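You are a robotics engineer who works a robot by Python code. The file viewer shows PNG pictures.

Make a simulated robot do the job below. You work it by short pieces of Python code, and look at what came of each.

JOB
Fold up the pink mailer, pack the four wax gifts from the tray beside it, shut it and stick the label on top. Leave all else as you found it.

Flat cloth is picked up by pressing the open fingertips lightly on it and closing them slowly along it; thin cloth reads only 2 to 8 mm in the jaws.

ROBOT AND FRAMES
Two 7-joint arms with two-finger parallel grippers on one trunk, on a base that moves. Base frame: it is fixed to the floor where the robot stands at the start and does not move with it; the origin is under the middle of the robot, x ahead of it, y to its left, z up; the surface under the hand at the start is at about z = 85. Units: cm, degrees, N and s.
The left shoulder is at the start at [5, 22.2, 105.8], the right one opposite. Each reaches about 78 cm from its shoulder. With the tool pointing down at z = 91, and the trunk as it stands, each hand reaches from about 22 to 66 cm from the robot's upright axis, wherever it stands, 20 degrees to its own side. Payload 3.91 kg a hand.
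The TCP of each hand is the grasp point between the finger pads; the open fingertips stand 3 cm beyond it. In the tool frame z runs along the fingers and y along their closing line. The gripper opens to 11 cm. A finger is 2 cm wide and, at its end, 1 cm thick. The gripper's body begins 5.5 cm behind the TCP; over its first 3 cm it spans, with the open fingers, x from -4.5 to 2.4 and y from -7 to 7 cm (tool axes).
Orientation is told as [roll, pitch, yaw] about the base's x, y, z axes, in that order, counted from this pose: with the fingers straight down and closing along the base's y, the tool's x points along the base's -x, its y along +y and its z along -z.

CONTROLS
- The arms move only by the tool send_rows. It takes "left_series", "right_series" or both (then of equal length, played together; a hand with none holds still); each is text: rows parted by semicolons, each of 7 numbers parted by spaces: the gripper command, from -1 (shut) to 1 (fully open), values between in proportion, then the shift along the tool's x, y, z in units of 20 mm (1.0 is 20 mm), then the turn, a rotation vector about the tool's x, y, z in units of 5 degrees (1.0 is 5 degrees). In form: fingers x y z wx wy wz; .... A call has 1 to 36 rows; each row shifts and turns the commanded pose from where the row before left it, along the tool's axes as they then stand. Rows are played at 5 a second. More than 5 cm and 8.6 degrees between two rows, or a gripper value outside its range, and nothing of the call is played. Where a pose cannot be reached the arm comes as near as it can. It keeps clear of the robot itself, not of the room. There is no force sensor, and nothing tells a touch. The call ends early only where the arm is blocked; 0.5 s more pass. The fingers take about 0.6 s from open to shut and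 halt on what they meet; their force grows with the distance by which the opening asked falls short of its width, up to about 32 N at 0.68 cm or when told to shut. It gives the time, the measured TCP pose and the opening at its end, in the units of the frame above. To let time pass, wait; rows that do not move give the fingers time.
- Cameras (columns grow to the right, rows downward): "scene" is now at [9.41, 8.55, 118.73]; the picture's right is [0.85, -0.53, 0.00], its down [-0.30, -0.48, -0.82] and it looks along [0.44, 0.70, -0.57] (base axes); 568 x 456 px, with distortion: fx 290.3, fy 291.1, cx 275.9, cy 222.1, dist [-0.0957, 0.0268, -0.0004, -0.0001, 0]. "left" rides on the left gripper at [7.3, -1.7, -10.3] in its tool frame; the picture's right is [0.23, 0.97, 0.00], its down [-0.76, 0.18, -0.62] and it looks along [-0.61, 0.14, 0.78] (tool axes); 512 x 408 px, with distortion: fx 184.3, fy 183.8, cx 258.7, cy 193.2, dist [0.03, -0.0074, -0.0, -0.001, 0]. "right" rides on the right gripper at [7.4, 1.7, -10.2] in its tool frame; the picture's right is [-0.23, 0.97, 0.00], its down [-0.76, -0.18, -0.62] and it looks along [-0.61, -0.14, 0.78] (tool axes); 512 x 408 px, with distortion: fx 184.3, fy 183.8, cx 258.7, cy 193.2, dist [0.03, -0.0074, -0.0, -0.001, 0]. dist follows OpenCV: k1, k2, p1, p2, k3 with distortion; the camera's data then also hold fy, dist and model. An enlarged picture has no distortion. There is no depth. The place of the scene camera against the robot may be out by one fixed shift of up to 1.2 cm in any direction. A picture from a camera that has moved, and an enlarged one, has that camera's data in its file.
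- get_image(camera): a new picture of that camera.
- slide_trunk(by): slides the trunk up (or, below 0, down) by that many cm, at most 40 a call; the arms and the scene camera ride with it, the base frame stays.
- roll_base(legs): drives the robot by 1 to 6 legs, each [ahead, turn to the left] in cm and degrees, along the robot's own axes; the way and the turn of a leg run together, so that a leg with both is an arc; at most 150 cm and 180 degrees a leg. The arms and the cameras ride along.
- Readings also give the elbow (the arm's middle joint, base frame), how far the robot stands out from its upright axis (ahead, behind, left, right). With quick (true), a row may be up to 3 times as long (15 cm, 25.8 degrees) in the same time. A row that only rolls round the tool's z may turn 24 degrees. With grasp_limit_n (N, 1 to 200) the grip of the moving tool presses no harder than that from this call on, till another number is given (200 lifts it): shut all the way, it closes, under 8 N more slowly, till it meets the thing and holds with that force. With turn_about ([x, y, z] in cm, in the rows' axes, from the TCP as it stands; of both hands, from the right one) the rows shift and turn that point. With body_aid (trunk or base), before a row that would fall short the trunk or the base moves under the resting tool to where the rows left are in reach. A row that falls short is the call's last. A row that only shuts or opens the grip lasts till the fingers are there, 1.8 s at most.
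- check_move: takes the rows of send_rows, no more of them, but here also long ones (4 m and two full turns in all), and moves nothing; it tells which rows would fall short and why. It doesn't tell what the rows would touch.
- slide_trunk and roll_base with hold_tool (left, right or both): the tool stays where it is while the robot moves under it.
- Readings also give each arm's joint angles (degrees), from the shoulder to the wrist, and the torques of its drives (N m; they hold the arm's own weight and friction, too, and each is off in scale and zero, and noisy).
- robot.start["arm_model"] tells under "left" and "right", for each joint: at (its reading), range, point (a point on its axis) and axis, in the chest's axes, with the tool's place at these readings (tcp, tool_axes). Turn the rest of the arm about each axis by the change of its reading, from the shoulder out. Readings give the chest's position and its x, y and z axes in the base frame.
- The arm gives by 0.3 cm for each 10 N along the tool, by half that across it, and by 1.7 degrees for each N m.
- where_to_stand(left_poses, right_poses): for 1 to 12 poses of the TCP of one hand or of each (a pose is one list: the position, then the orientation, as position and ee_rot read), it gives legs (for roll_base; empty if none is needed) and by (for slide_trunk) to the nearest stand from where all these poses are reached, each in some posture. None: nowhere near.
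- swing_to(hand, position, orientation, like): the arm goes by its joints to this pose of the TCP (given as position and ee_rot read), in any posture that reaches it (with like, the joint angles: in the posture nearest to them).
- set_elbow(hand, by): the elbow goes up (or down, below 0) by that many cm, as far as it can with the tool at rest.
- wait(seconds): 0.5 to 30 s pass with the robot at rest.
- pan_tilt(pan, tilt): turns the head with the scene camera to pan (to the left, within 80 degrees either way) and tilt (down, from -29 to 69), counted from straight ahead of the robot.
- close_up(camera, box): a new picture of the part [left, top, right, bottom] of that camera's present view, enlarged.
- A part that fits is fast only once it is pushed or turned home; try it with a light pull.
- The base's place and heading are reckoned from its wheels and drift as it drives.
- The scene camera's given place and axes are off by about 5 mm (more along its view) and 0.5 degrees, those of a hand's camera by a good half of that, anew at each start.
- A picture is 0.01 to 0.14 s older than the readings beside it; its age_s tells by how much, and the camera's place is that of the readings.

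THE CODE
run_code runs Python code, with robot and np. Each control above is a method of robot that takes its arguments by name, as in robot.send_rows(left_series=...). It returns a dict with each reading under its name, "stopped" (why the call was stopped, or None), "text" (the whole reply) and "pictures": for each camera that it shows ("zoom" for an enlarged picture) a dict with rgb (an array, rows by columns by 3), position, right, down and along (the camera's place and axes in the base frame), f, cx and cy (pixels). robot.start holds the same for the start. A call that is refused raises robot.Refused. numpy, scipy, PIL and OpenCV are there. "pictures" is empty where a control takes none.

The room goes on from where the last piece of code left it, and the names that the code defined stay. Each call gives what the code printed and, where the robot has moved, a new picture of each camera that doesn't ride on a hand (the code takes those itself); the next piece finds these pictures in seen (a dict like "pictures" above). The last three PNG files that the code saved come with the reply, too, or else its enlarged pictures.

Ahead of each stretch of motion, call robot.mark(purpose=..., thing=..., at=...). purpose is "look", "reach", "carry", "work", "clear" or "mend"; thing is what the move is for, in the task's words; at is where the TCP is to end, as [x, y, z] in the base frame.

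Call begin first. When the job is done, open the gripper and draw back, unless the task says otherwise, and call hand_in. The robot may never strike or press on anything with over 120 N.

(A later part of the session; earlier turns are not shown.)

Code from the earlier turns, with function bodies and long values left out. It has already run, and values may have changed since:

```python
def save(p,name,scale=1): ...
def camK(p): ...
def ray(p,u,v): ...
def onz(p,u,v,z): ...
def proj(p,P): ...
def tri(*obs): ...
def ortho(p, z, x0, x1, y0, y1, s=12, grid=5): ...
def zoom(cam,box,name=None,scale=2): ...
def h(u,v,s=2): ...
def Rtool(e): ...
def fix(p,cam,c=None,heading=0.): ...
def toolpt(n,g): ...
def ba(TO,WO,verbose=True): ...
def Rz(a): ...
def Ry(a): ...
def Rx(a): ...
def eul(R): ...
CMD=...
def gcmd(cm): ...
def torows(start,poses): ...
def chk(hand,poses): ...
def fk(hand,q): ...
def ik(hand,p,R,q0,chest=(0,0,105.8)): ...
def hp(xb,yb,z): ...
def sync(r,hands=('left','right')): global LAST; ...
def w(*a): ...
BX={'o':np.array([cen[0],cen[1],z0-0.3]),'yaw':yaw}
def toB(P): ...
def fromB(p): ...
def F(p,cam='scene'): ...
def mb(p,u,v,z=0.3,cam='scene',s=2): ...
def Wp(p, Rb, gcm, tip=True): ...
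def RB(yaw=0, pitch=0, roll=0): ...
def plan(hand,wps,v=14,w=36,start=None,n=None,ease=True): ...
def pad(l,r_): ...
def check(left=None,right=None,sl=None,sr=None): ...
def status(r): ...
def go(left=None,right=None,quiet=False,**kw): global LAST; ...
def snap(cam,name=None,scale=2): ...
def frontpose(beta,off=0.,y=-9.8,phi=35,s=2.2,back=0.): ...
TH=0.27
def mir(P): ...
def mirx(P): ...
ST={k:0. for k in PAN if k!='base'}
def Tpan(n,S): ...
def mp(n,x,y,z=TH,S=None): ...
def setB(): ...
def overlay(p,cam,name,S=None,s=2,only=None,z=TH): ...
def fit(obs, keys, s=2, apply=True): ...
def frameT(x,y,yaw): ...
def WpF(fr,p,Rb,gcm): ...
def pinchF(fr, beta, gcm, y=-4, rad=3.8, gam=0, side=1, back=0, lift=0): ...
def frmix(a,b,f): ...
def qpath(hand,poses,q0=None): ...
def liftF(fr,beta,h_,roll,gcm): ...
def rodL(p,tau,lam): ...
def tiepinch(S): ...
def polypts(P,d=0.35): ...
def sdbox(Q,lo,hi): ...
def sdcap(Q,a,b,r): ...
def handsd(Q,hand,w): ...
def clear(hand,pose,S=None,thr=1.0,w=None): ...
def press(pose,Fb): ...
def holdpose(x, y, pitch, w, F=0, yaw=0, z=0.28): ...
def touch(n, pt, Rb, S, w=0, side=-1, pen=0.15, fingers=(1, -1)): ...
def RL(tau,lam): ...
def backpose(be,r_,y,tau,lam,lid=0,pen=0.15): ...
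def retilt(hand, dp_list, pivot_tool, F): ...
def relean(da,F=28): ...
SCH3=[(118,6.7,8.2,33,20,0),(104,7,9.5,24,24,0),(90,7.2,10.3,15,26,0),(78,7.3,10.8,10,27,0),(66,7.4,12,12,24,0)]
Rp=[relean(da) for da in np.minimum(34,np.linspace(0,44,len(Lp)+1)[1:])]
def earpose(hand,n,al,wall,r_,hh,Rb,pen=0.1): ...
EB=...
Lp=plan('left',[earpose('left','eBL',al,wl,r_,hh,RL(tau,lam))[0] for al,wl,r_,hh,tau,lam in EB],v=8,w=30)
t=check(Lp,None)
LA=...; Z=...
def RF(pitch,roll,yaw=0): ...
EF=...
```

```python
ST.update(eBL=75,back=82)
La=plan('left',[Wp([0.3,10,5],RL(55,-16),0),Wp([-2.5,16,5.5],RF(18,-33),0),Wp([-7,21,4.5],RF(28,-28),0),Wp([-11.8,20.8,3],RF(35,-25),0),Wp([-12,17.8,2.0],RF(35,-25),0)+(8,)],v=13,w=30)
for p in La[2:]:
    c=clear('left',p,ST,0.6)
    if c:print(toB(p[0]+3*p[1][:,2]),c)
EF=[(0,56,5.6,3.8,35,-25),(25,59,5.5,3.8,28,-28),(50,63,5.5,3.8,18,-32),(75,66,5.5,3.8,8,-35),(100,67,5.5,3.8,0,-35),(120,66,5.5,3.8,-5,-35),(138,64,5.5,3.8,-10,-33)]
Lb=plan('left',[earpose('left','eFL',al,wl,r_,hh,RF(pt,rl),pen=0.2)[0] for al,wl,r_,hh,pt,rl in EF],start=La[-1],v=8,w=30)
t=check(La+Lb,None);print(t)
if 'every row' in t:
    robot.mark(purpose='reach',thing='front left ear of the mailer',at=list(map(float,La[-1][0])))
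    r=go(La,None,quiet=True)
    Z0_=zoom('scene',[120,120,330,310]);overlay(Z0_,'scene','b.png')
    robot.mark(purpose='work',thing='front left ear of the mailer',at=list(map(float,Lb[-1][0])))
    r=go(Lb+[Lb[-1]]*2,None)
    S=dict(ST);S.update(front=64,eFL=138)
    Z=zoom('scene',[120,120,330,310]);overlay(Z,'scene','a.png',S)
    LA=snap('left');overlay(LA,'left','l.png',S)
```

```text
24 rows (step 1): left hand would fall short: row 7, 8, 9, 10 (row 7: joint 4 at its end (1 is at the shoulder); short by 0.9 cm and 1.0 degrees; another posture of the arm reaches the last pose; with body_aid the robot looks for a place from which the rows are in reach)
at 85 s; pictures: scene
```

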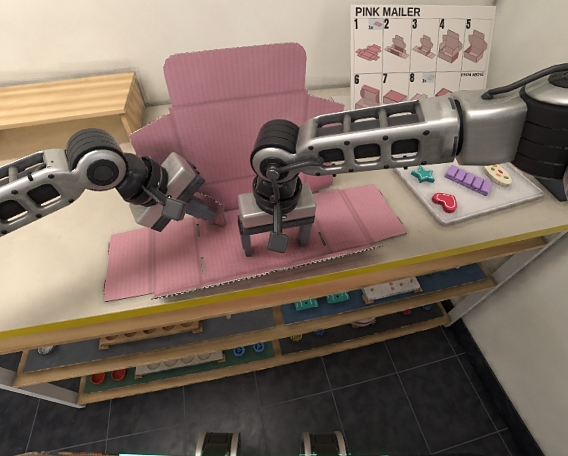

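```python
La=plan('left',[Wp([0.3,10,5],RL(55,-16),0),Wp([-2.5,16,5.5],RF(12,-38),0),Wp([-7,21,4.8],RF(12,-42),0),Wp([-11.5,20.8,3.4],RF(12,-45),0),Wp([-12,17.8,2.5],RF(12,-45),0)+(8,)],v=13,w=30)
for p in La[2:]:
    c=clear('left',p,ST,0.6)
    if c:print(toB(p[0]+3*p[1][:,2]),c)
EF=[(0,56,5.6,3.8,12,-45),(25,59,5.5,3.8,10,-43),(50,63,5.5,3.8,7,-40),(75,66,5.5,3.8,3,-37),(100,67,5.5,3.8,0,-35),(120,66,5.5,3.8,-5,-35),(138,64,5.5,3.8,-10,-33)]
ps=[earpose('left','eFL',al,wl,r_,hh,RF(pt,rl),pen=0.2) for al,wl,r_,hh,pt,rl in EF]
print([clear('left',p,S,0.5) for p,S in ps])
Lb=plan('left',[p for p,S in ps],start=La[-1],v=8,w=30)
t=check(La+Lb,None);print(t)
if 'every row' in t:
    robot.mark(purpose='reach',thing='front left ear of the mailer',at=list(map(float,La[-1][0])))
    r=go(La,None,quiet=True)
    Z0_=zoom('scene',[120,120,330,310]);overlay(Z0_,'scene','b.png')
    robot.mark(purpose='work',thing='front left ear of the mailer',at=list(map(float,Lb[-1][0])))
    r=go(Lb+[Lb[-1]]*2,None)
    S=dict(ST);S.update(front=64,eFL=138)
    Z=zoom('scene',[120,120,330,310]);overlay(Z,'scene','a.png',S)
    LA=snap('left');overlay(LA,'left','l.png',S)
```

```text
[-12.   17.8   2.5] {'eFL:f-': 0.27}
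[{'eFL:f+': -0.2, 'eFL:f-': -0.5}, {'eFL:f+': 0.33, 'eFL:f-': -0.24}, {'eFL:f-': -0.16}, {'eFL:f-': -0.1}, {'eFL:f-': -0.2}, {'eFL:f+': 0.34, 'eFL:f-': -0.15}, {'eFL:f+': 0.16, 'eFL:f-': -0.11}]
24 rows (step 1): every row is in reach
left tipB [-5.21  7.93  4.76] err [-0.15 -0.02  0.01] rot [-0.01 -0.07 -0.13] open 0.0 q [56.6, 52.1, -72.4, 113.9, 89.1, -61.6, 65.4] elb [-11.  47.  24.]
right tipB [-3.46 -2.05  0.16] err [0.14 0.26 0.67] rot [ 0.01  0.2  -0.  ] open 9.02 q [84.8, 14.0, -106.7, 91.9, -98.6, 71.1, -113.1] elb [-18. -26.  31.]
t 91.0 stopped None
at 91 s; pictures: scene, b.png, a.png, l.png
```

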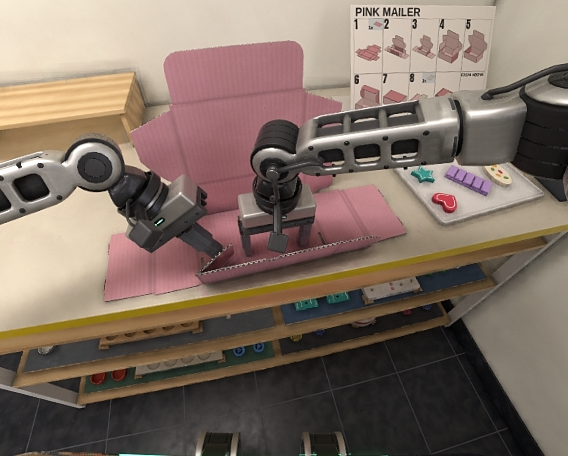

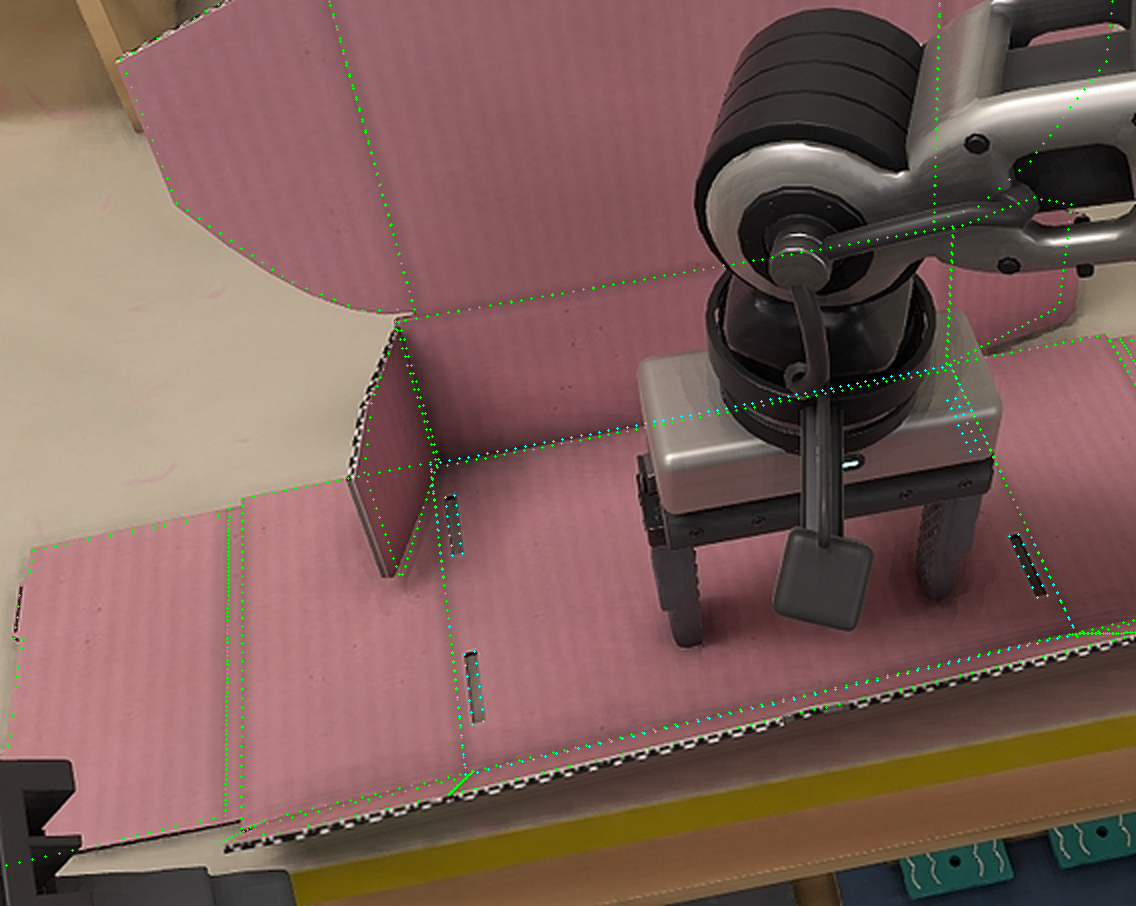

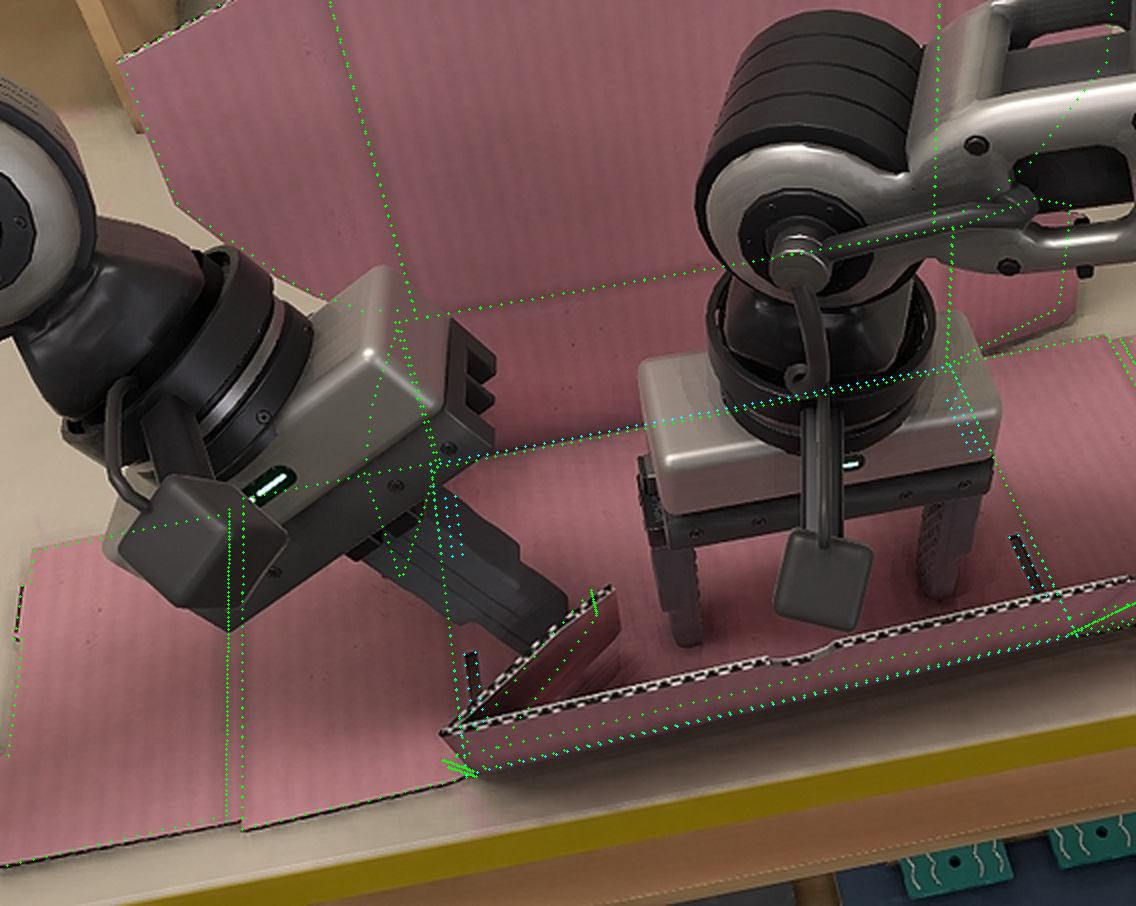

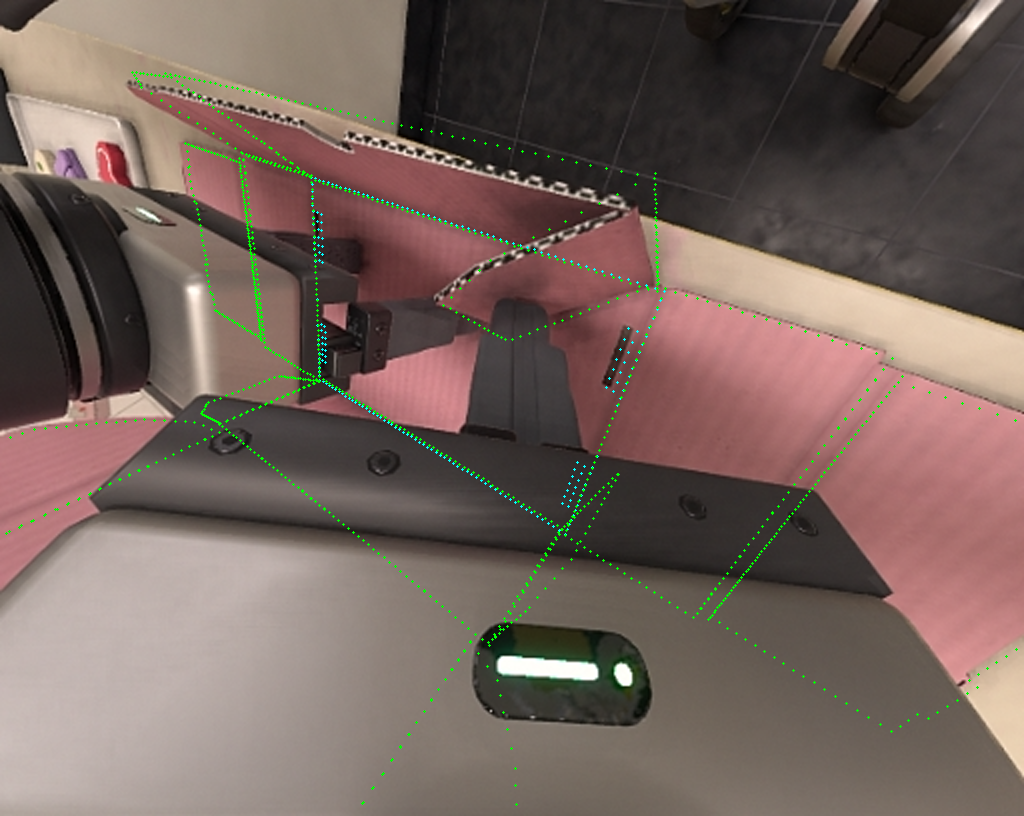

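```python
ST.update(front=70,eFL=74,eBL=73,eBR=-15)
frA=frameT(ST['x'],ST['y'],ST['yaw'])
tg=np.array([-9.86,51.38])+44.8*np.array([np.cos(np.radians(10.3)),np.sin(np.radians(10.3))])
frB=frameT(tg[0],tg[1],11.5)
kl=dict(gam=-28,side=-1,rad=3.8,y=4.5)
def RR(tau,lam): return Rz(lam)@RB(0,0,90-tau)
La=plan('left',[earpose('left','eFL',115,70,5.5,4.2,RF(-4,-33),pen=0)[0],earpose('left','eFL',88,70,5.7,5.2,Rz(-12)@RF(0,-30),pen=0)[0],Wp([-2.8,14.8,8.8],RB(-35,5,-28),0),Wp([-7,11.5,11],RB(-70,14,-28),2),pinchF(frA,70,3,back=6.3,**kl),pinchF(frA,70,3,**kl)+(7,)],v=10,w=40)
Ra=[tuple(CMD['right'])]*3+plan('right',[Wp([-3,-3,3],RB(0,3,3),7),Wp([-2,-14,5.5],RB(0,3,22),2),WpF(frB,[3,-23.5,6],RR(45,0),0)],v=14)
for p in La[3:]:
    c=clear('left',p,ST,0.5)
    if c:print('L',toB(p[0]+3*p[1][:,2]),c)
for p in Ra[4:]:
    c=clear('right',p,ST,0.5)
    if c:print('R',toB(p[0]+3*p[1][:,2]),c)
Lb=plan('left',[pinchF(frB,70,0,lift=0.1,**kl)],start=La[-1],v=6,w=14)
print(check(La+Lb,Ra));print(qpath('left',(La+Lb)[::4]).round(0))
```

```text
L [-4.2  13.44  7.  ] {'eFL:f+': -0.27, 'eFL:f-': -0.59}
L [-3.56 14.18  7.7 ] {'eFL:f+': 0.3, 'eFL:f-': -0.23}
27 rows (step 1): left hand would fall short: row 13, 14 (row 13: joint 4 at its end (1 is at the shoulder); short by 1.0 cm and 4.0 degrees; another posture of the arm reaches the last pose; with body_aid the robot looks for a place from which the rows are in reach)
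[[ 57.  54. -72. 115.  88. -61.  65.   0.]
 [ 60.  64. -71. 123.  85. -64.  47.   0.]
 [ 63.  66. -72. 134.  71. -65.  33.   0.]
 [ 65.  56. -79. 144.  52. -72.  24.   0.]
 [ 62.  46. -88. 142.  36. -74.  18.   0.]
 [ 60.  44. -90. 134.  34. -68.  15.   0.]
 [ 63.  47. -91. 132.  41. -60.   2.   0.]]
at 91 s; pictures: scene
```

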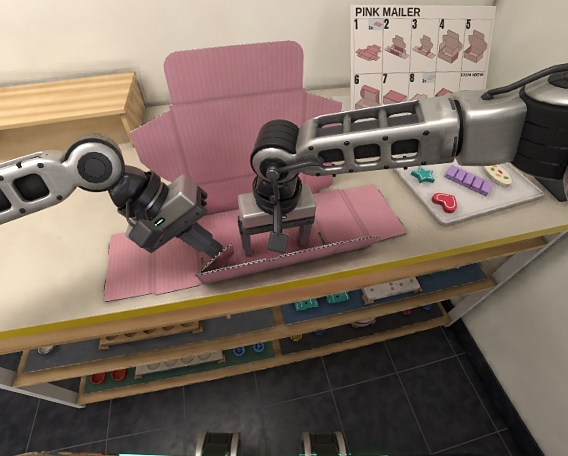

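```python
kl=dict(gam=-22,side=-1,rad=3.8,y=4.5)
pre=Wp([-10.0,6.6,9.3],pinchF(frameT(0,0,0),82,3,**kl)[1],3.2)
La=plan('left',[earpose('left','eFL',115,70,5.5,4.2,RF(-4,-33),pen=0)[0],earpose('left','eFL',88,70,5.7,5.2,Rz(-12)@RF(0,-30),pen=0)[0],Wp([-2.8,14.9,8.8],RB(-35,2,-26),0),Wp([-6.5,11,10.8],RB(-70,5,-23),2),pre,pinchF(frA,72,3,**kl)+(7,)],v=10,w=40)
for p in La[5:]:
    c=clear('left',p,ST,0.5)
    if c:print('L',toB(p[0]+3*p[1][:,2]),c)
Lb=plan('left',[pinchF(frB,72,0,lift=0.1,**kl)],start=La[-1],v=6,w=14)
t=check(La+Lb,Ra);print(t)
if 'every row' in t:
    robot.mark(purpose='reach',thing='front wall of the mailer, to hold it',at=list(map(float,La[-1][0])))
    r=go(La,Ra)
    Z=zoom('scene',[90,100,420,330]);overlay(Z,'scene','a.png')
    LA=snap('left');overlay(LA,'left','l.png')
```

```text
26 rows (step 1): every row is in reach
left tipB [-9.04  4.5   3.96] err [-0.21  0.01  0.21] rot [-0.14 -0.07 -0.17] open 2.97 q [61.0, 39.1, -88.3, 132.9, 38.7, -76.9, 16.4] elb [-8. 41. 23.]
right tipB [ -3.45 -25.65   5.99] err [ 0.12  0.03 -0.02] rot [ 0.12 -0.34  0.  ] open 0.0 q [56.3, 55.8, -63.2, 76.9, -62.5, 73.9, -172.7] elb [-36. -40.  25.]
t 95.9 stopped None
at 96 s; pictures: scene, a.png, l.png
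```

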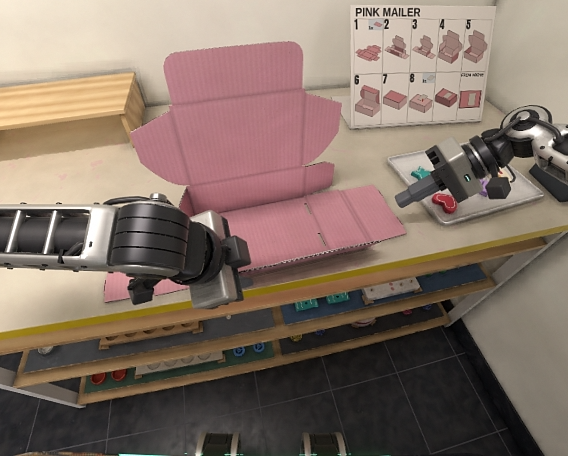

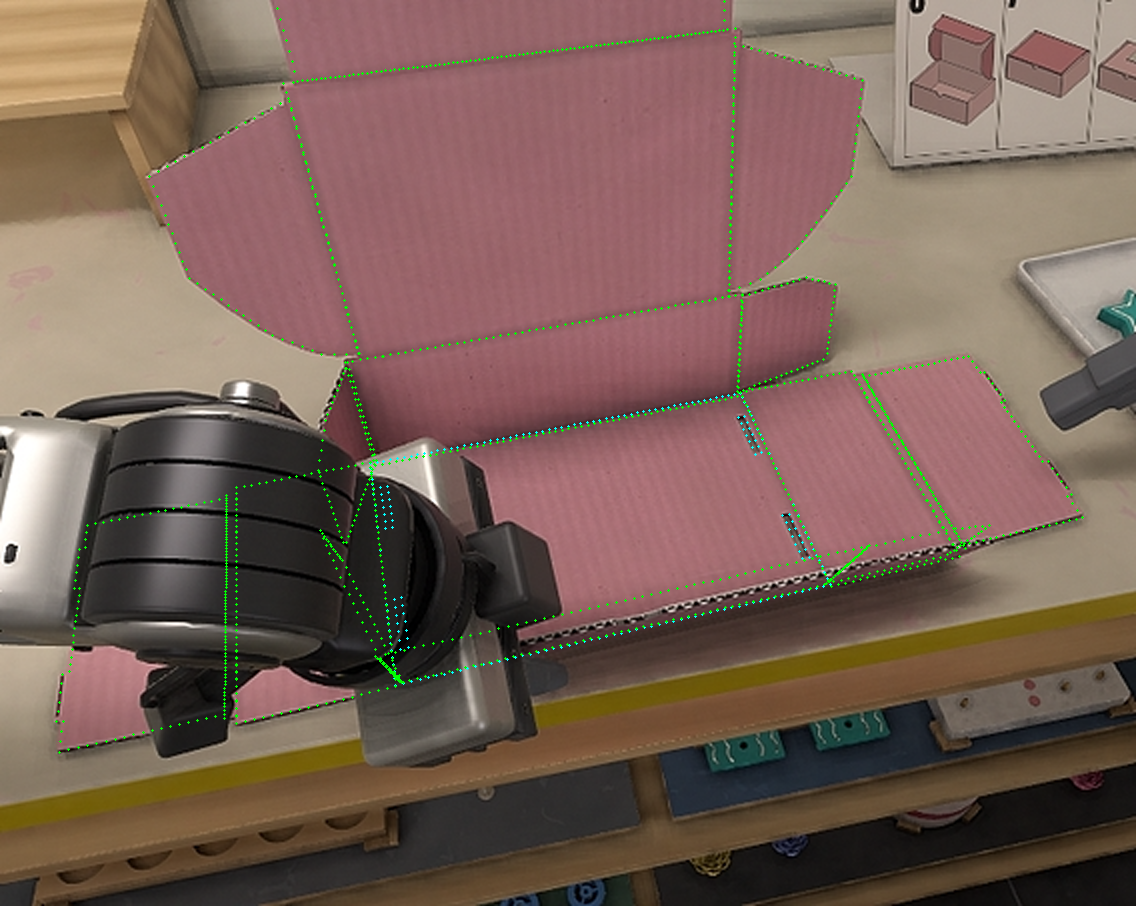

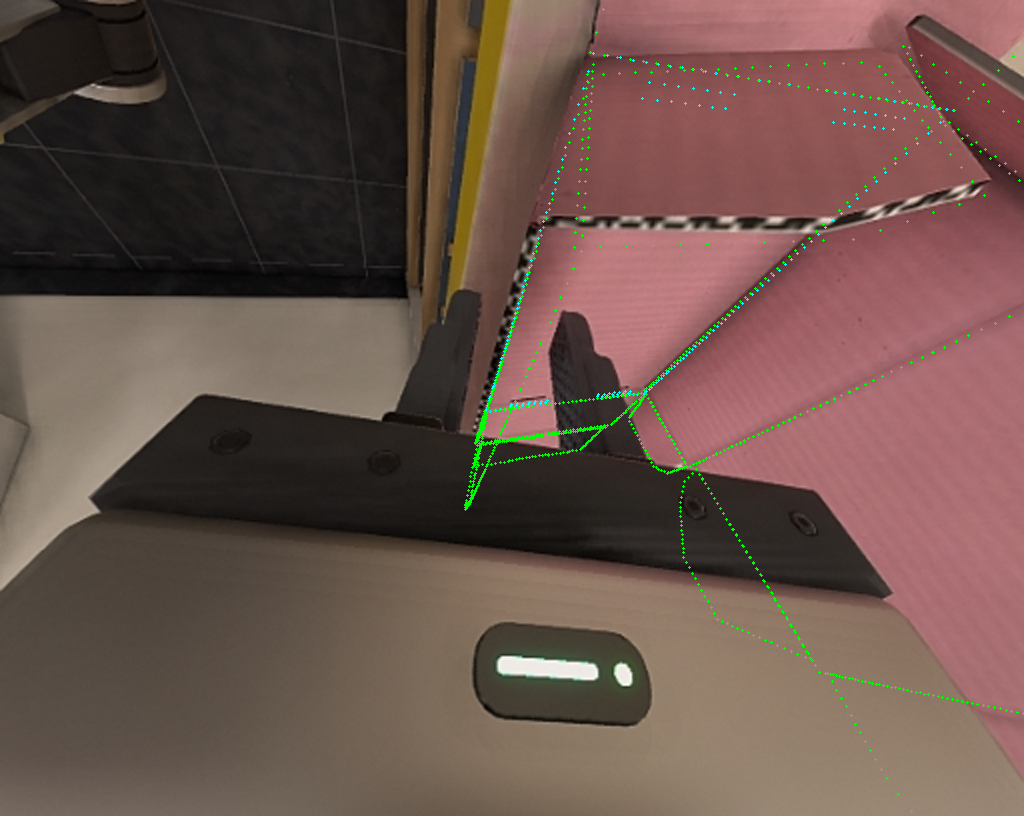

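```python
STa=dict(ST)
ST.update(x=frB[0][0],y=frB[0][1],yaw=frB[1],front=72);setB()
def spin(R,a): return R@Rz(a)
for sg in(1,-1):
    p=Wp([13,-17.5,4],spin(RR(45,0),20*sg),0);print(sg,qpath('right',[p]).round(0))
EBR=[(-15,82,5.8,3.8,48,4,22),(5,84,5.6,3.8,48,2,18),(25,86,5.5,3.8,48,0,12),(50,86,5.5,3.8,50,-3,5),(75,85,5.5,3.8,51,-6,0),(100,84,5.5,3.8,52,-9,0),(120,83,5.5,3.8,54,-13,0),(140,82,5.5,3.8,55,-18,0)]
def ebr(sg): return [earpose('right','eBR',al,wl,r_,hh,spin(RR(tau,lam),sg*sp)) for al,wl,r_,hh,tau,lam,sp in EBR]
for sg in(1,-1):
    ps=ebr(sg);print(qpath('right',[p for p,S in ps]).round(0)[:,[3,4,5,6,7]].tolist());print([clear('right',p,S,0.5) for p,S in ps])
```

```text
1 [[  67.   29.  -68.   40.  -65.   79. -161.    0.]]
-1 [[  55.   34.  -49.   65.  -90.   76. -172.    5.]]
[[49.0, -67.0, 78.0, -156.0, 0.0], [62.0, -68.0, 74.0, -154.0, 0.0], [71.0, -69.0, 70.0, -155.0, 0.0], [82.0, -73.0, 65.0, -153.0, 0.0], [89.0, -77.0, 61.0, -148.0, 0.0], [94.0, -83.0, 57.0, -138.0, 0.0], [98.0, -90.0, 56.0, -126.0, 0.0], [97.0, -96.0, 55.0, -116.0, 0.0]]
[{'eBR:f+': -0.27, 'eBR:f-': -0.47}, {'eBR:f+': -0.01, 'eBR:f-': -0.16}, {'eBR:f+': -0.13, 'eBR:f-': 0.01}, {'eBR:f+': -0.06, 'eBR:f-': 0.39}, {'eBR:f+': -0.06}, {'eBR:f+': -0.13}, {'eBR:f+': -0.07}, {'eBR:f+': -0.08, 'eBR:f-': 0.47}]
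[[71.0, -90.0, 76.0, -172.0, 5.0], [73.0, -90.0, 79.0, -172.0, 3.0], [73.0, -90.0, 83.0, -172.0, 1.0], [81.0, -91.0, 80.0, -160.0, 0.0], [89.0, -94.0, 77.0, -147.0, 0.0], [94.0, -99.0, 75.0, -138.0, 0.0], [98.0, -105.0, 75.0, -129.0, 0.0], [97.0, -110.0, 74.0, -121.0, 0.0]]
[{'eBR:f+': -0.48, 'eBR:f-': -0.15}, {'eBR:f+': -0.3, 'eBR:f-': 0.26}, {'eBR:f+': -0.08, 'eBR:f-': 0.39}, {'eBR:f+': -0.07, 'eBR:f-': 0.49}, {'eBR:f+': -0.06}, {'eBR:f+': -0.13}, {'eBR:f+': -0.07}, {'eBR:f+': -0.08, 'eBR:f-': 0.47}]
at 96 s; pictures: none, as the robot has not moved
```

```python
c=CMD['left'];cl=[(c[0],c[1],-1.)]*3
Lb=cl+plan('left',[pinchF(frmix(frA,frB,0.15),72,0,lift=0.15,**kl),pinchF(frmix(frA,frB,0.9),72,0,lift=0.15,**kl),pinchF(frB,72,0,lift=-0.03,**kl)],start=cl[-1],v=4,w=9)
Rb=plan('right',[Wp([10,-23,5.2],spin(RR(47,2),18),0),Wp([13.4,-20.5,4.3],spin(RR(48,4),22),0),Wp([13.2,-17.5,3.6],spin(RR(48,4),22),0)],v=9)
Rb=[tuple(CMD['right'])]*(len(Lb)-len(Rb)+2)+Rb
print([clear('right',p,ST,0.7) for p in Rb[-6:]])
t=check(Lb,Rb);print(t)
if 'every row' in t:
    robot.mark(purpose='work',thing='pink mailer: square it up and reach its back right ear',at=list(map(float,Lb[-1][0])))
    r=go(Lb,Rb)
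    Z=zoom('scene',[110,100,440,330]);overlay(Z,'scene','a.png')
    RA=snap('right');overlay(RA,'right','r.png')
```

```text
[{}, {}, {}, {}, {}, {}]
14 rows (step 1): every row is in reach
left tipB [-8.84  4.35  4.04] err [-0.02 -0.14  0.32] rot [-0.34 -0.04  0.15] open 0.29 q [64.8, 43.1, -89.8, 130.1, 47.4, -66.1, -0.9] elb [-18.  42.  25.]
right tipB [ 13.18 -17.48   3.67] err [-0.01  0.01  0.06] rot [0.15 0.05 0.28] open 0.0 q [69.4, 23.9, -68.5, 31.0, -68.0, 83.1, -164.6] elb [-14. -33.  25.]
t 99.4 stopped None
at 99 s; pictures: scene, a.png, r.png
```

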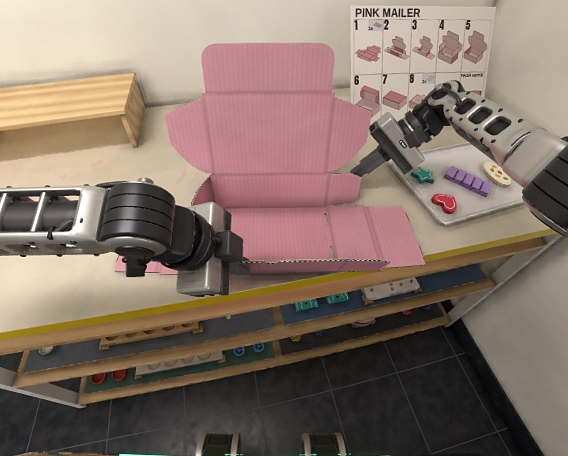

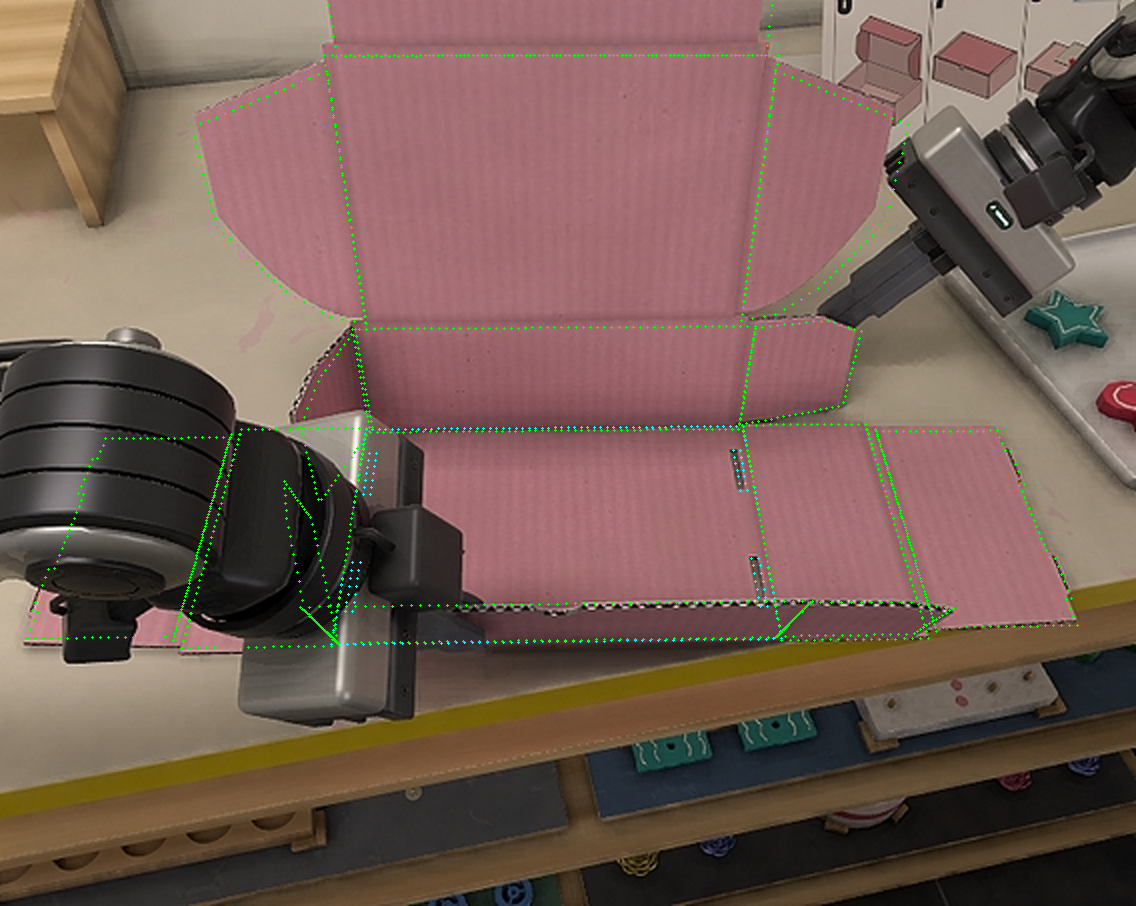

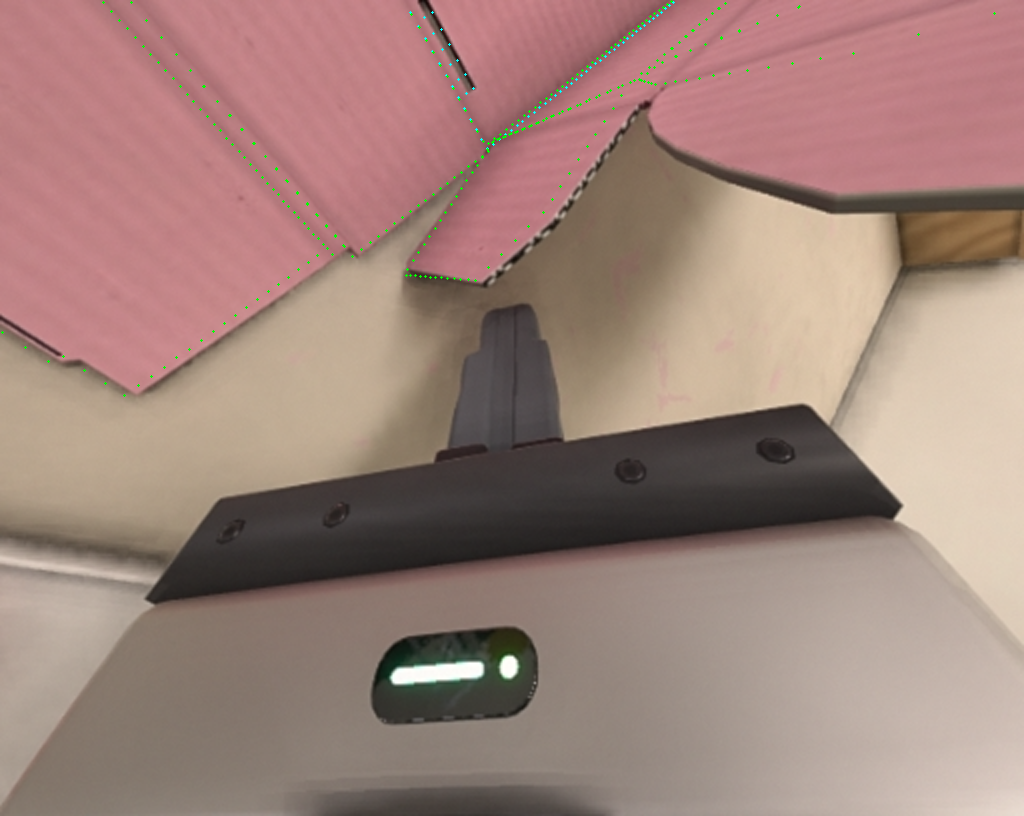

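```python
fit([(Z,'scene',(1076,620),'iR',(-7.07,-27.87)),(Z,'scene',(1000,427),'iR',(7.07,-27.87)),(Z,'scene',(866,422),'oR',(7.75,-19.65)),(Z,'scene',(736,449),'base',(5.62,-11.4)),(Z,'scene',(24,642),'iL',(-7.07,27.87)),(Z,'scene',(180,650),'oL',(-7.75,19.65)),(Z,'scene',(323,44),'lid',(30.25,10.75)),(Z,'scene',(768,43),'lid',(30.25,-10.75)),(RA,'right',(644,101),'back',(15.31,-11.58)),(RA,'right',(485,281),'eBR',(13.65,-18.75))],['x','y','yaw','back','lid','eBR']);setB()
Rb=plan('right',[p for p,S in ebr(1)],v=8,w=30)
ST['eBR']=74
Rc=plan('right',[Wp([0.3,-10,5],RR(55,-16),0),Wp([-2.3,-16,5.3],RF(10,38),0),Wp([-6.5,-21,4.8],RF(12,42),0),Wp([-10.6,-20.8,3.8],RF(12,45),0),Wp([-11.2,-17.8,3.2],RF(12,45),0)+(8,)],start=Rb[-1],v=13,w=30)
for p in Rc[2:]:
    c=clear('right',p,ST,0.6)
    if c:print(toB(p[0]+3*p[1][:,2]),c)
EFR=[(0,72,5.6,3.8,12,45),(25,72,5.5,3.8,10,43),(50,72,5.5,3.8,7,40),(75,72,5.5,3.8,3,37),(100,72,5.5,3.8,0,35),(120,72,5.5,3.8,-5,35),(140,72,5.5,3.8,-10,33)]
ps=[earpose('right','eFR',al,wl,r_,hh,RF(pt,rl),pen=0.1) for al,wl,r_,hh,pt,rl in EFR]
print([clear('right',p,S,0.5) for p,S in ps])
Rd=plan('right',[p for p,S in ps],start=Rc[-1],v=8,w=30)
t=check(None,Rb);print(t)
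print(check(None,Rb+Rc+Rd))
if 'every row' in t:
    robot.mark(purpose='work',thing='back right ear of the mailer',at=list(map(float,Rb[-1][0])))
    r=go(None,Rb+[Rb[-1]]*2)
    S=dict(ST);S.update(eBR=140)
    Z=zoom('scene',[190,120,420,310]);overlay(Z,'scene','a.png',S)
```

```text
fit {'x': 34.21, 'y': 59.45, 'yaw': 11.96, 'back': 78.35, 'lid': -2.72, 'eBR': -12.93} max res 0.25
[{'eFR:f+': -0.28, 'eFR:f-': 0.01}, {'eFR:f+': -0.16, 'eFR:f-': 0.33}, {'eFR:f+': -0.05}, {'eFR:f+': -0.06}, {'eFR:f+': -0.12}, {'eFR:f+': -0.05, 'eFR:f-': 0.47}, {'eFR:f+': -0.13, 'eFR:f-': 0.28}]
13 rows (step 1): every row is in reach
36 rows (step 1): every row is in reach
left tipB [-8.93  4.54  4.03] err [-0.15  0.05  0.3 ] rot [-0.55 -0.1   0.28] open 0.29 q [64.7, 43.3, -89.8, 130.2, 47.1, -66.0, -0.8] elb [-18.  42.  25.]
right tipB [ 3.53 -7.58  3.86] err [ 0.01  0.21 -0.11] rot [ 0.06 -0.13 -0.06] open 0.0 q [60.9, 42.8, -74.3, 96.8, -96.3, 55.7, -117.1] elb [-20. -40.  24.]
t 102.7 stopped None
at 103 s; pictures: scene, a.png
```

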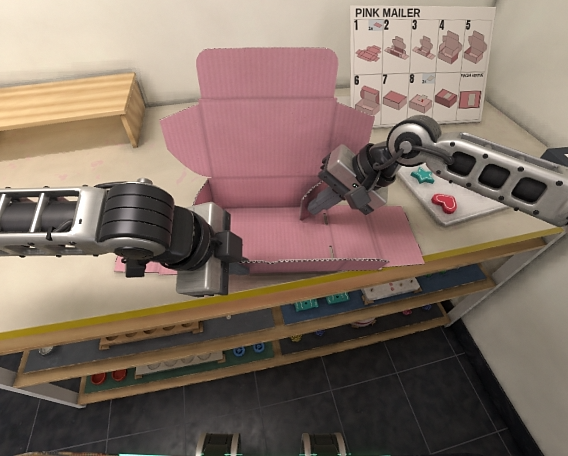

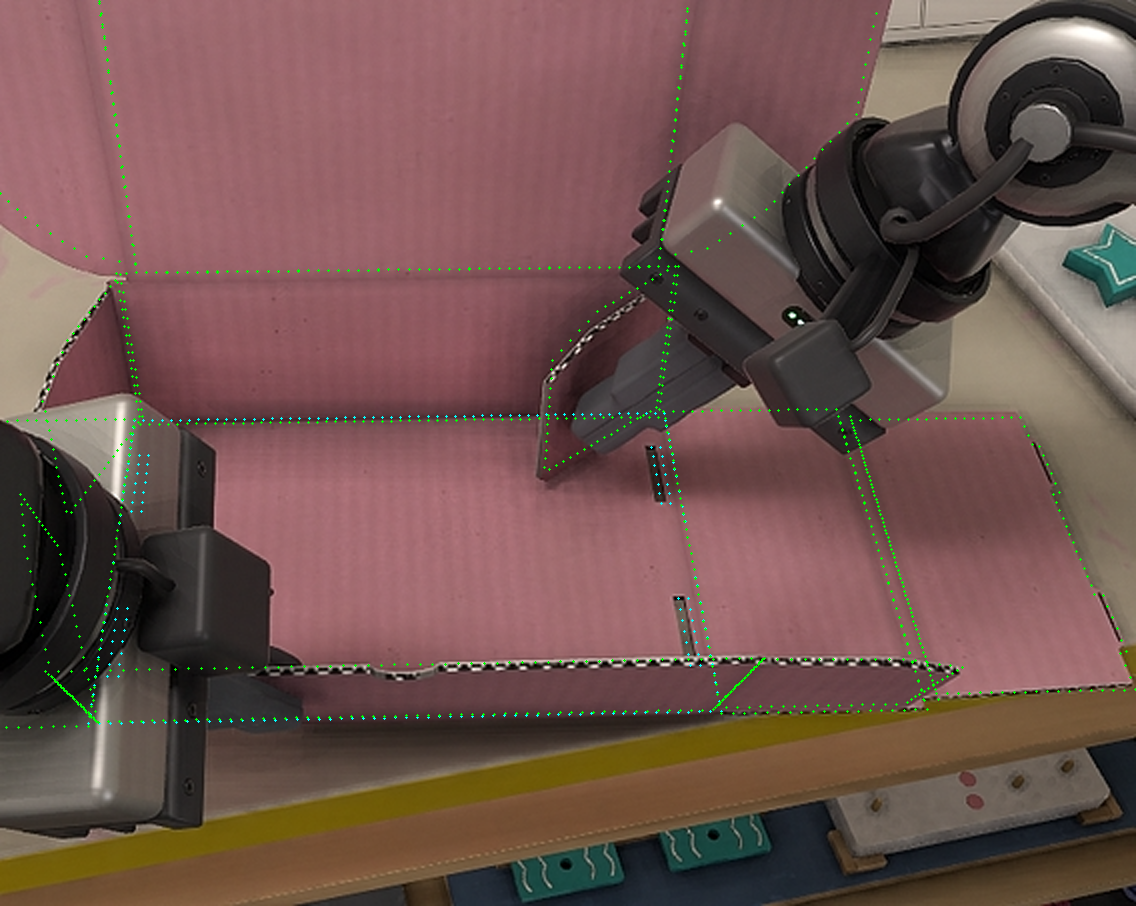

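```python
robot.mark(purpose='work',thing='front right ear of the mailer',at=list(map(float,Rd[-1][0])))
r=go(None,Rc+Rd+[Rd[-1]]*2)
S=dict(ST);S.update(eFR=140)
Z=zoom('scene',[190,120,420,310]);overlay(Z,'scene','a.png',S)
```

```text
left tipB [-8.83  4.57  4.06] err [-0.05  0.08  0.33] rot [-0.65 -0.09  0.18] open 0.29 q [65.0, 43.3, -89.6, 130.4, 47.5, -66.2, -0.8] elb [-17.  42.  25.]
right tipB [-4.44 -7.94  4.55] err [-0.01 -0.04  0.13] rot [ 0.11 -0.16  0.24] open 0.0 q [62.6, 43.5, -75.2, 98.1, -79.8, 70.6, -138.4] elb [-20. -41.  24.]
t 107.8 stopped None
at 108 s; pictures: scene, a.png
```

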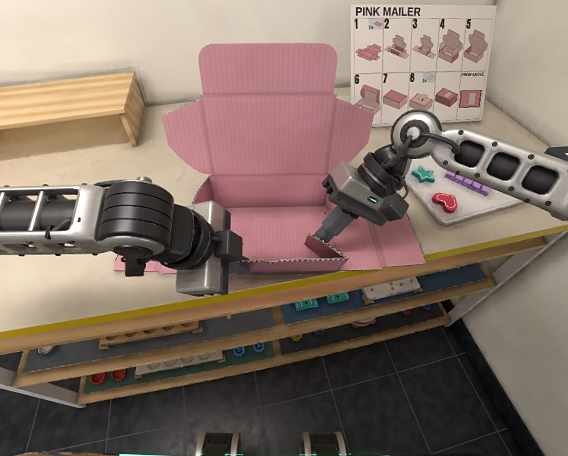

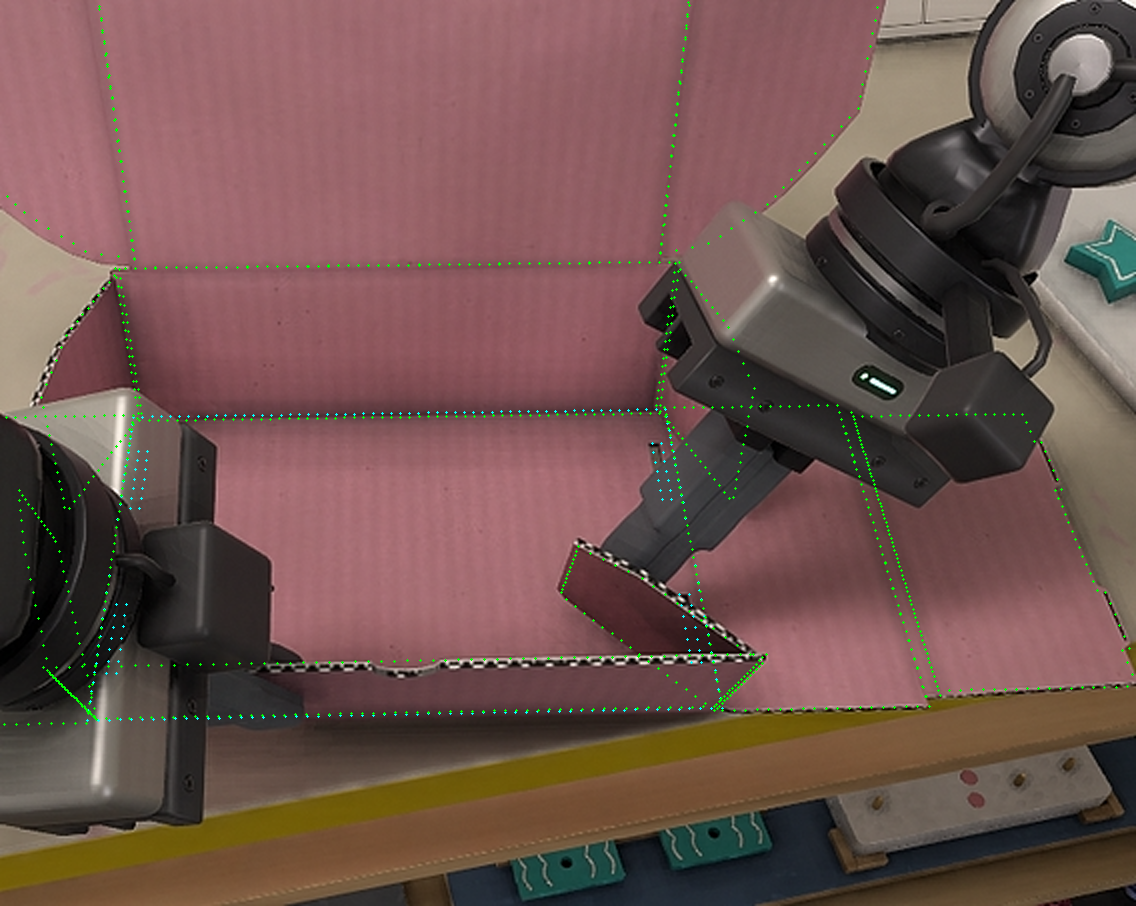

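```python
def rollabout(pose,a,yb):
    P,R,gv=pose[:3];A=Rz(BX['yaw'])@Rx(a)@Rz(BX['yaw']).T;c=fromB([0,yb,0]);return (c+A@(P-c),A@R,gv)
def Srolled(S,a,yb):
    S=dict(S);A=Rz(BX['yaw'])@Rx(a)@Rz(BX['yaw']).T;c=fromB([0,yb,0]);o=c+A@(np.array([S['x'],S['y'],S['z']])-c)
    S.update(x=o[0],y=o[1],z=o[2],rx=a);return S
def sidepose(sd,th,Rb,w=0,x=-3,r_=6.3,pen=0.0):
    S=dict(ST);S['o'+sd]=th;sg=1 if sd=='L' else -1
    if th>70:S['eF'+sd]=S['eB'+sd]=90
    return touch('o'+sd,(x,sg*(11.85+r_)),Rb,S,w=w,pen=pen,fingers=(sg,) if w>0.3 else (1,-1)),S
def solvephi(hand,sd,pose,S):
    # largest-needed bend of the top so the inner finger just touches the inner wall
    P,R,gv=pose;w=(gv+1)*5.5;f=-1 if sd=='L' else 1
    C=np.array([[x,f*y,z] for x in(-1,1) for y,z in((w/2,3),(w/2+1,3))])@R.T+P
    for phi in np.arange(0,200,1.):
        S2=dict(S);S2['s'+sd]=S2['i'+sd]=phi/2;T=np.linalg.inv(Tpan('i'+sd,S2));Q=C@T[:3,:3].T+T[:3,3]
        if Q[:,2].max()<=0: k=Q[:,2].argmax();return phi,abs(Q[k,1])-20.2,S2
    return 200,0,S2
ST.update(eFR=75,eBR=75)
Rin=Wp([-4,-17.8,1.7],RR(13,-50),0);Rpre=Wp([-9.6,-22.5,3.2],RR(16,-50),0)
SR=Srolled(ST,-9.5,11.85);SR['oL']=9.5
print('in',clear('right',Rin,SR,0.8),'pre',clear('right',Rpre,ST,0.8),clear('right',Rpre,SR,0.8))
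A1=[(40,RR(14,-46)),(55,RR(15,-38)),(72,RR(16,-28)),(87,RR(17,-20))]
P1=[sidepose('R',th,Rb,x=-3.5) for th,Rb in A1]
for p,S in P1: print(toB(p[0]+3*p[1][:,2]),clear('right',p,S,0.6))
A2=[(17,-20,3.5,6.3),(20,-18,7.0,6.3),(35,-14,7.4,6.3),(50,-10,7.2,6.3),(65,-6,6.7,6.3),(78,-3,6.3,6.2),(90,0,5.9,6.0),(90,0,5.3,4.6),(90,0,4.4,3.5),(90,0,3.2,2.6),(90,0,2,2.15),(90,0,0.9,2.0)]
P2=[]
for tau,lam,w_,r_ in A2:
    p,S=sidepose('R',88.5,RR(tau,lam),w=w_,x=-3.2,r_=r_);S['front']=89
    phi,rho,S2=solvephi('right','R',p,S);P2.append(p)
    print(tau,w_,toB(p[0]+3*p[1][:,2]),phi,round(rho,1),clear('right',p,S2,0.5))
print(qpath('right',[Rpre,Rin]+[p for p,S in P1]+P2).round(0))
```

```text
in {'tbl:tip': 0.73, 'tbl:body': -1.94} pre {'tbl:body': 0.06} {'tbl:body': 0.06}
[ -3.04 -17.59   3.18] {'oR:f+': -0.05, 'sR:f+': 0.11, 'iR:f+': 0.13, 'iR:body': -0.6, 'tbl:body': -0.29}
[ -2.93 -16.37   4.37] {'oR:f+': -0.08}
[ -2.83 -14.64   5.36] {'oR:f+': -0.0, 'oR:f-': 0.48}
[ -2.8  -12.91   5.93] {'eFR:f+': 0.59, 'oR:f+': -0.02, 'oR:f-': 0.32}
17 3.5 [ -2.25 -11.99   8.34] 32.0 1.7 {'eFR:f-': 0.41, 'oR:f-': 0.06, 'iR:f+': 0.04}
20 7.0 [ -2.08 -11.3    9.92] 27.0 5.2 {'eFR:f-': 0.42, 'oR:f-': 0.06, 'iR:f+': 0.05}
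35 7.4 [ -2.02 -10.31   9.55] 46.0 5.7 {'eFR:f-': 0.45, 'oR:f-': -0.02, 'iR:f+': 0.07}
50 7.2 [-2.19 -9.58  8.79] 65.0 5.7 {'eFR:f-': 0.43, 'oR:f-': 0.0, 'iR:f+': 0.05}
65 6.7 [-2.54 -9.21  7.86] 84.0 5.7 {'eFR:f-': 0.43, 'oR:f-': 0.01, 'iR:f+': 0.07}
78 6.3 [-2.86 -9.1   6.99] 100.0 5.6 {'eFR:f-': 0.41, 'oR:f-': 0.02, 'sR:f-': 0.26, 'iR:f+': 0.07}
90 5.9 [-3.2  -9.17  6.13] 115.0 5.8 {'eFR:f-': 0.41, 'oR:f-': -0.07, 'sR:f-': -0.07, 'iR:f+': 0.09, 'iR:f-': 0.39}
90 5.3 [-3.2  -9.44  4.73] 129.0 5.9 {'eFR:f-': 0.37, 'oR:f-': -0.1, 'sR:f-': -0.1, 'iR:f+': 0.04, 'iR:f-': 0.39}
90 4.4 [-3.2  -9.86  3.63] 142.0 5.9 {'eFR:f-': 0.34, 'oR:f-': -0.13, 'sR:f-': -0.13, 'iR:f+': 0.02, 'iR:f-': 0.38}
90 3.2 [ -3.2  -10.43   2.73] 157.0 6.0 {'eFR:f-': 0.32, 'oR:f-': -0.16, 'sR:f-': -0.16, 'iR:f+': 0.12, 'iR:f-': 0.38}
90 2 [ -3.2  -11.02   2.28] 169.0 5.9 {'eFR:f-': 0.31, 'oR:f-': -0.17, 'sR:f-': -0.17, 'iR:f+': 0.08, 'iR:f-': 0.38}
90 0.9 [ -3.2  -11.57   2.13] 180.0 5.8 {'eFR:f+': 0.33, 'eFR:f-': 0.3, 'oR:f-': -0.17, 'sR:f+': 0.25, 'sR:f-': -0.17, 'iR:f+': 0.1, 'iR:f-': 0.38}
[[  37.   85.  -97.  120. -110.  -31. -108.    0.]
 [  38.   71.  -93.  113.  -99.  -28. -117.    0.]
 [  44.   73.  -94.  113. -108.  -23. -106.    0.]
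 [  58.   72. -105.  111. -128.  -22.  -84.    0.]
 [  74.   68. -119.  108. -146.  -26.  -64.    0.]
 [  83.   63. -126.  104. -154.  -30.  -54.    0.]
 [  88.   63. -127.  107. -155.  -28.  -50.    0.]
 [  96.   61. -133.  109. -159.  -26.  -43.    0.]
 [ 113.   49. -147.  111. -164.  -20.  -29.    0.]
 [ 114.   42. -147.  113. -164.  -11.  -28.    4.]
 [ 102.   44. -118.  109.  -75.   46. -120.    0.]
 [ 105.   34. -121.  106.  -78.   55. -113.    0.]
 [ 107.   24. -123.  104.  -80.   62. -109.    0.]
 [ 105.   24. -124.  103.  -81.   60. -109.    0.]
 [ 104.   24. -125.  103.  -83.   59. -109.    0.]
 [ 103.   25. -126.  103.  -84.   58. -110.    0.]
 [ 103.   26. -126.  103.  -84.   58. -110.    0.]
 [ 103.   27. -127.  103.  -84.   58. -111.    0.]]
at 108 s; pictures: none, as the robot has not moved
```

```python
Ra=plan('right',[earpose('right','eFR',112,72,5.5,3.8,RF(0,38),pen=0)[0],Wp([-1.6,-15,5.2],RF(8,45),0),Wp([-6,-22,5.5],RR(30,-38),0),Wp([-10.2,-23.2,4.2],RR(18,-50),0),Rpre],v=12,w=36)
for p in Ra[3:]:
    c=clear('right',p,ST,0.6)
    if c:print(toB(p[0]+3*p[1][:,2]),c)
Rb=plan('right',[Rin],start=Ra[-1],v=8)
Rc=plan('right',[p for p,S in P1],start=Rb[-1],v=5,w=25)
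Rd=plan('right',P2[:7],start=Rc[-1],v=6,w=28)
Re=plan('right',P2[7:],start=Rd[-1],v=4)
L0=tuple(CMD['left']);Lup=rollabout(L0,-9.5,11.85)
print(len(Ra),len(Rb),len(Rc),len(Rd),len(Re))
print(check(None,Ra+Rb+Rc)[:400])
print(check(None,Ra+Rb+Rc+Rd+Re)[:400])
print(check([Lup,L0,pinchF(frB,89,0,lift=-0.03,**kl)],None))
```

```text
[ -1.61 -14.46   5.16] {'eFR:f+': 0.12}
[ -9.6 -22.5   3.2] {'tbl:body': 0.06}
13 6 9 18 8
28 rows (step 1): every row is in reach
54 rows (step 2): every row is in reach
3 rows (step 1): every row is in reach
at 108 s; pictures: scene
```

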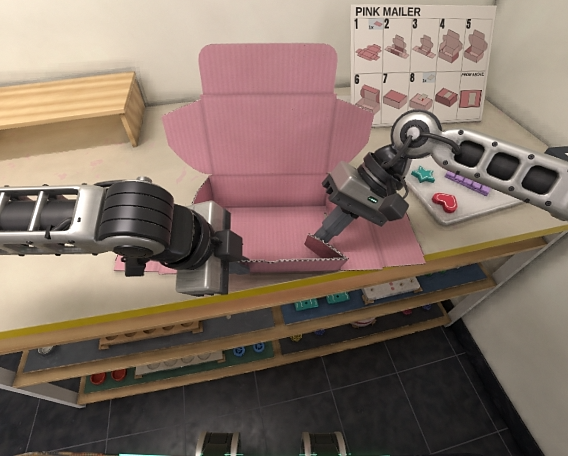

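```python
La=[L0]*(len(Ra)-2)+[rollabout(L0,a,11.85) for a in(-1.5,-4,-7,-9,-9.5)]
robot.mark(purpose='reach',thing='right side wall of the mailer',at=list(map(float,Rin[0])))
r=go(La,Ra)
Z=zoom('scene',[190,120,450,320]);overlay(Z,'scene','a.png',SR)
RA=snap('right');overlay(RA,'right','r.png',SR)
```

```text
left tipB [-9.06  5.13  4.99] err [-0.28 -0.12  0.12] rot [ 0.46 -0.19  0.01] open 0.29 q [62.3, 51.1, -87.8, 132.6, 48.2, -54.9, -4.0] elb [-20.  45.  25.]
right tipB [ -9.46 -22.5    3.17] err [ 0.14 -0.   -0.03] rot [-0.   -0.    0.14] open 0.0 q [-39.3, 41.2, 9.2, 120.1, -66.7, 28.3, -172.0] elb [-53. -41.  16.]
t 112.0 stopped None
at 112 s; pictures: scene, a.png, r.png
```

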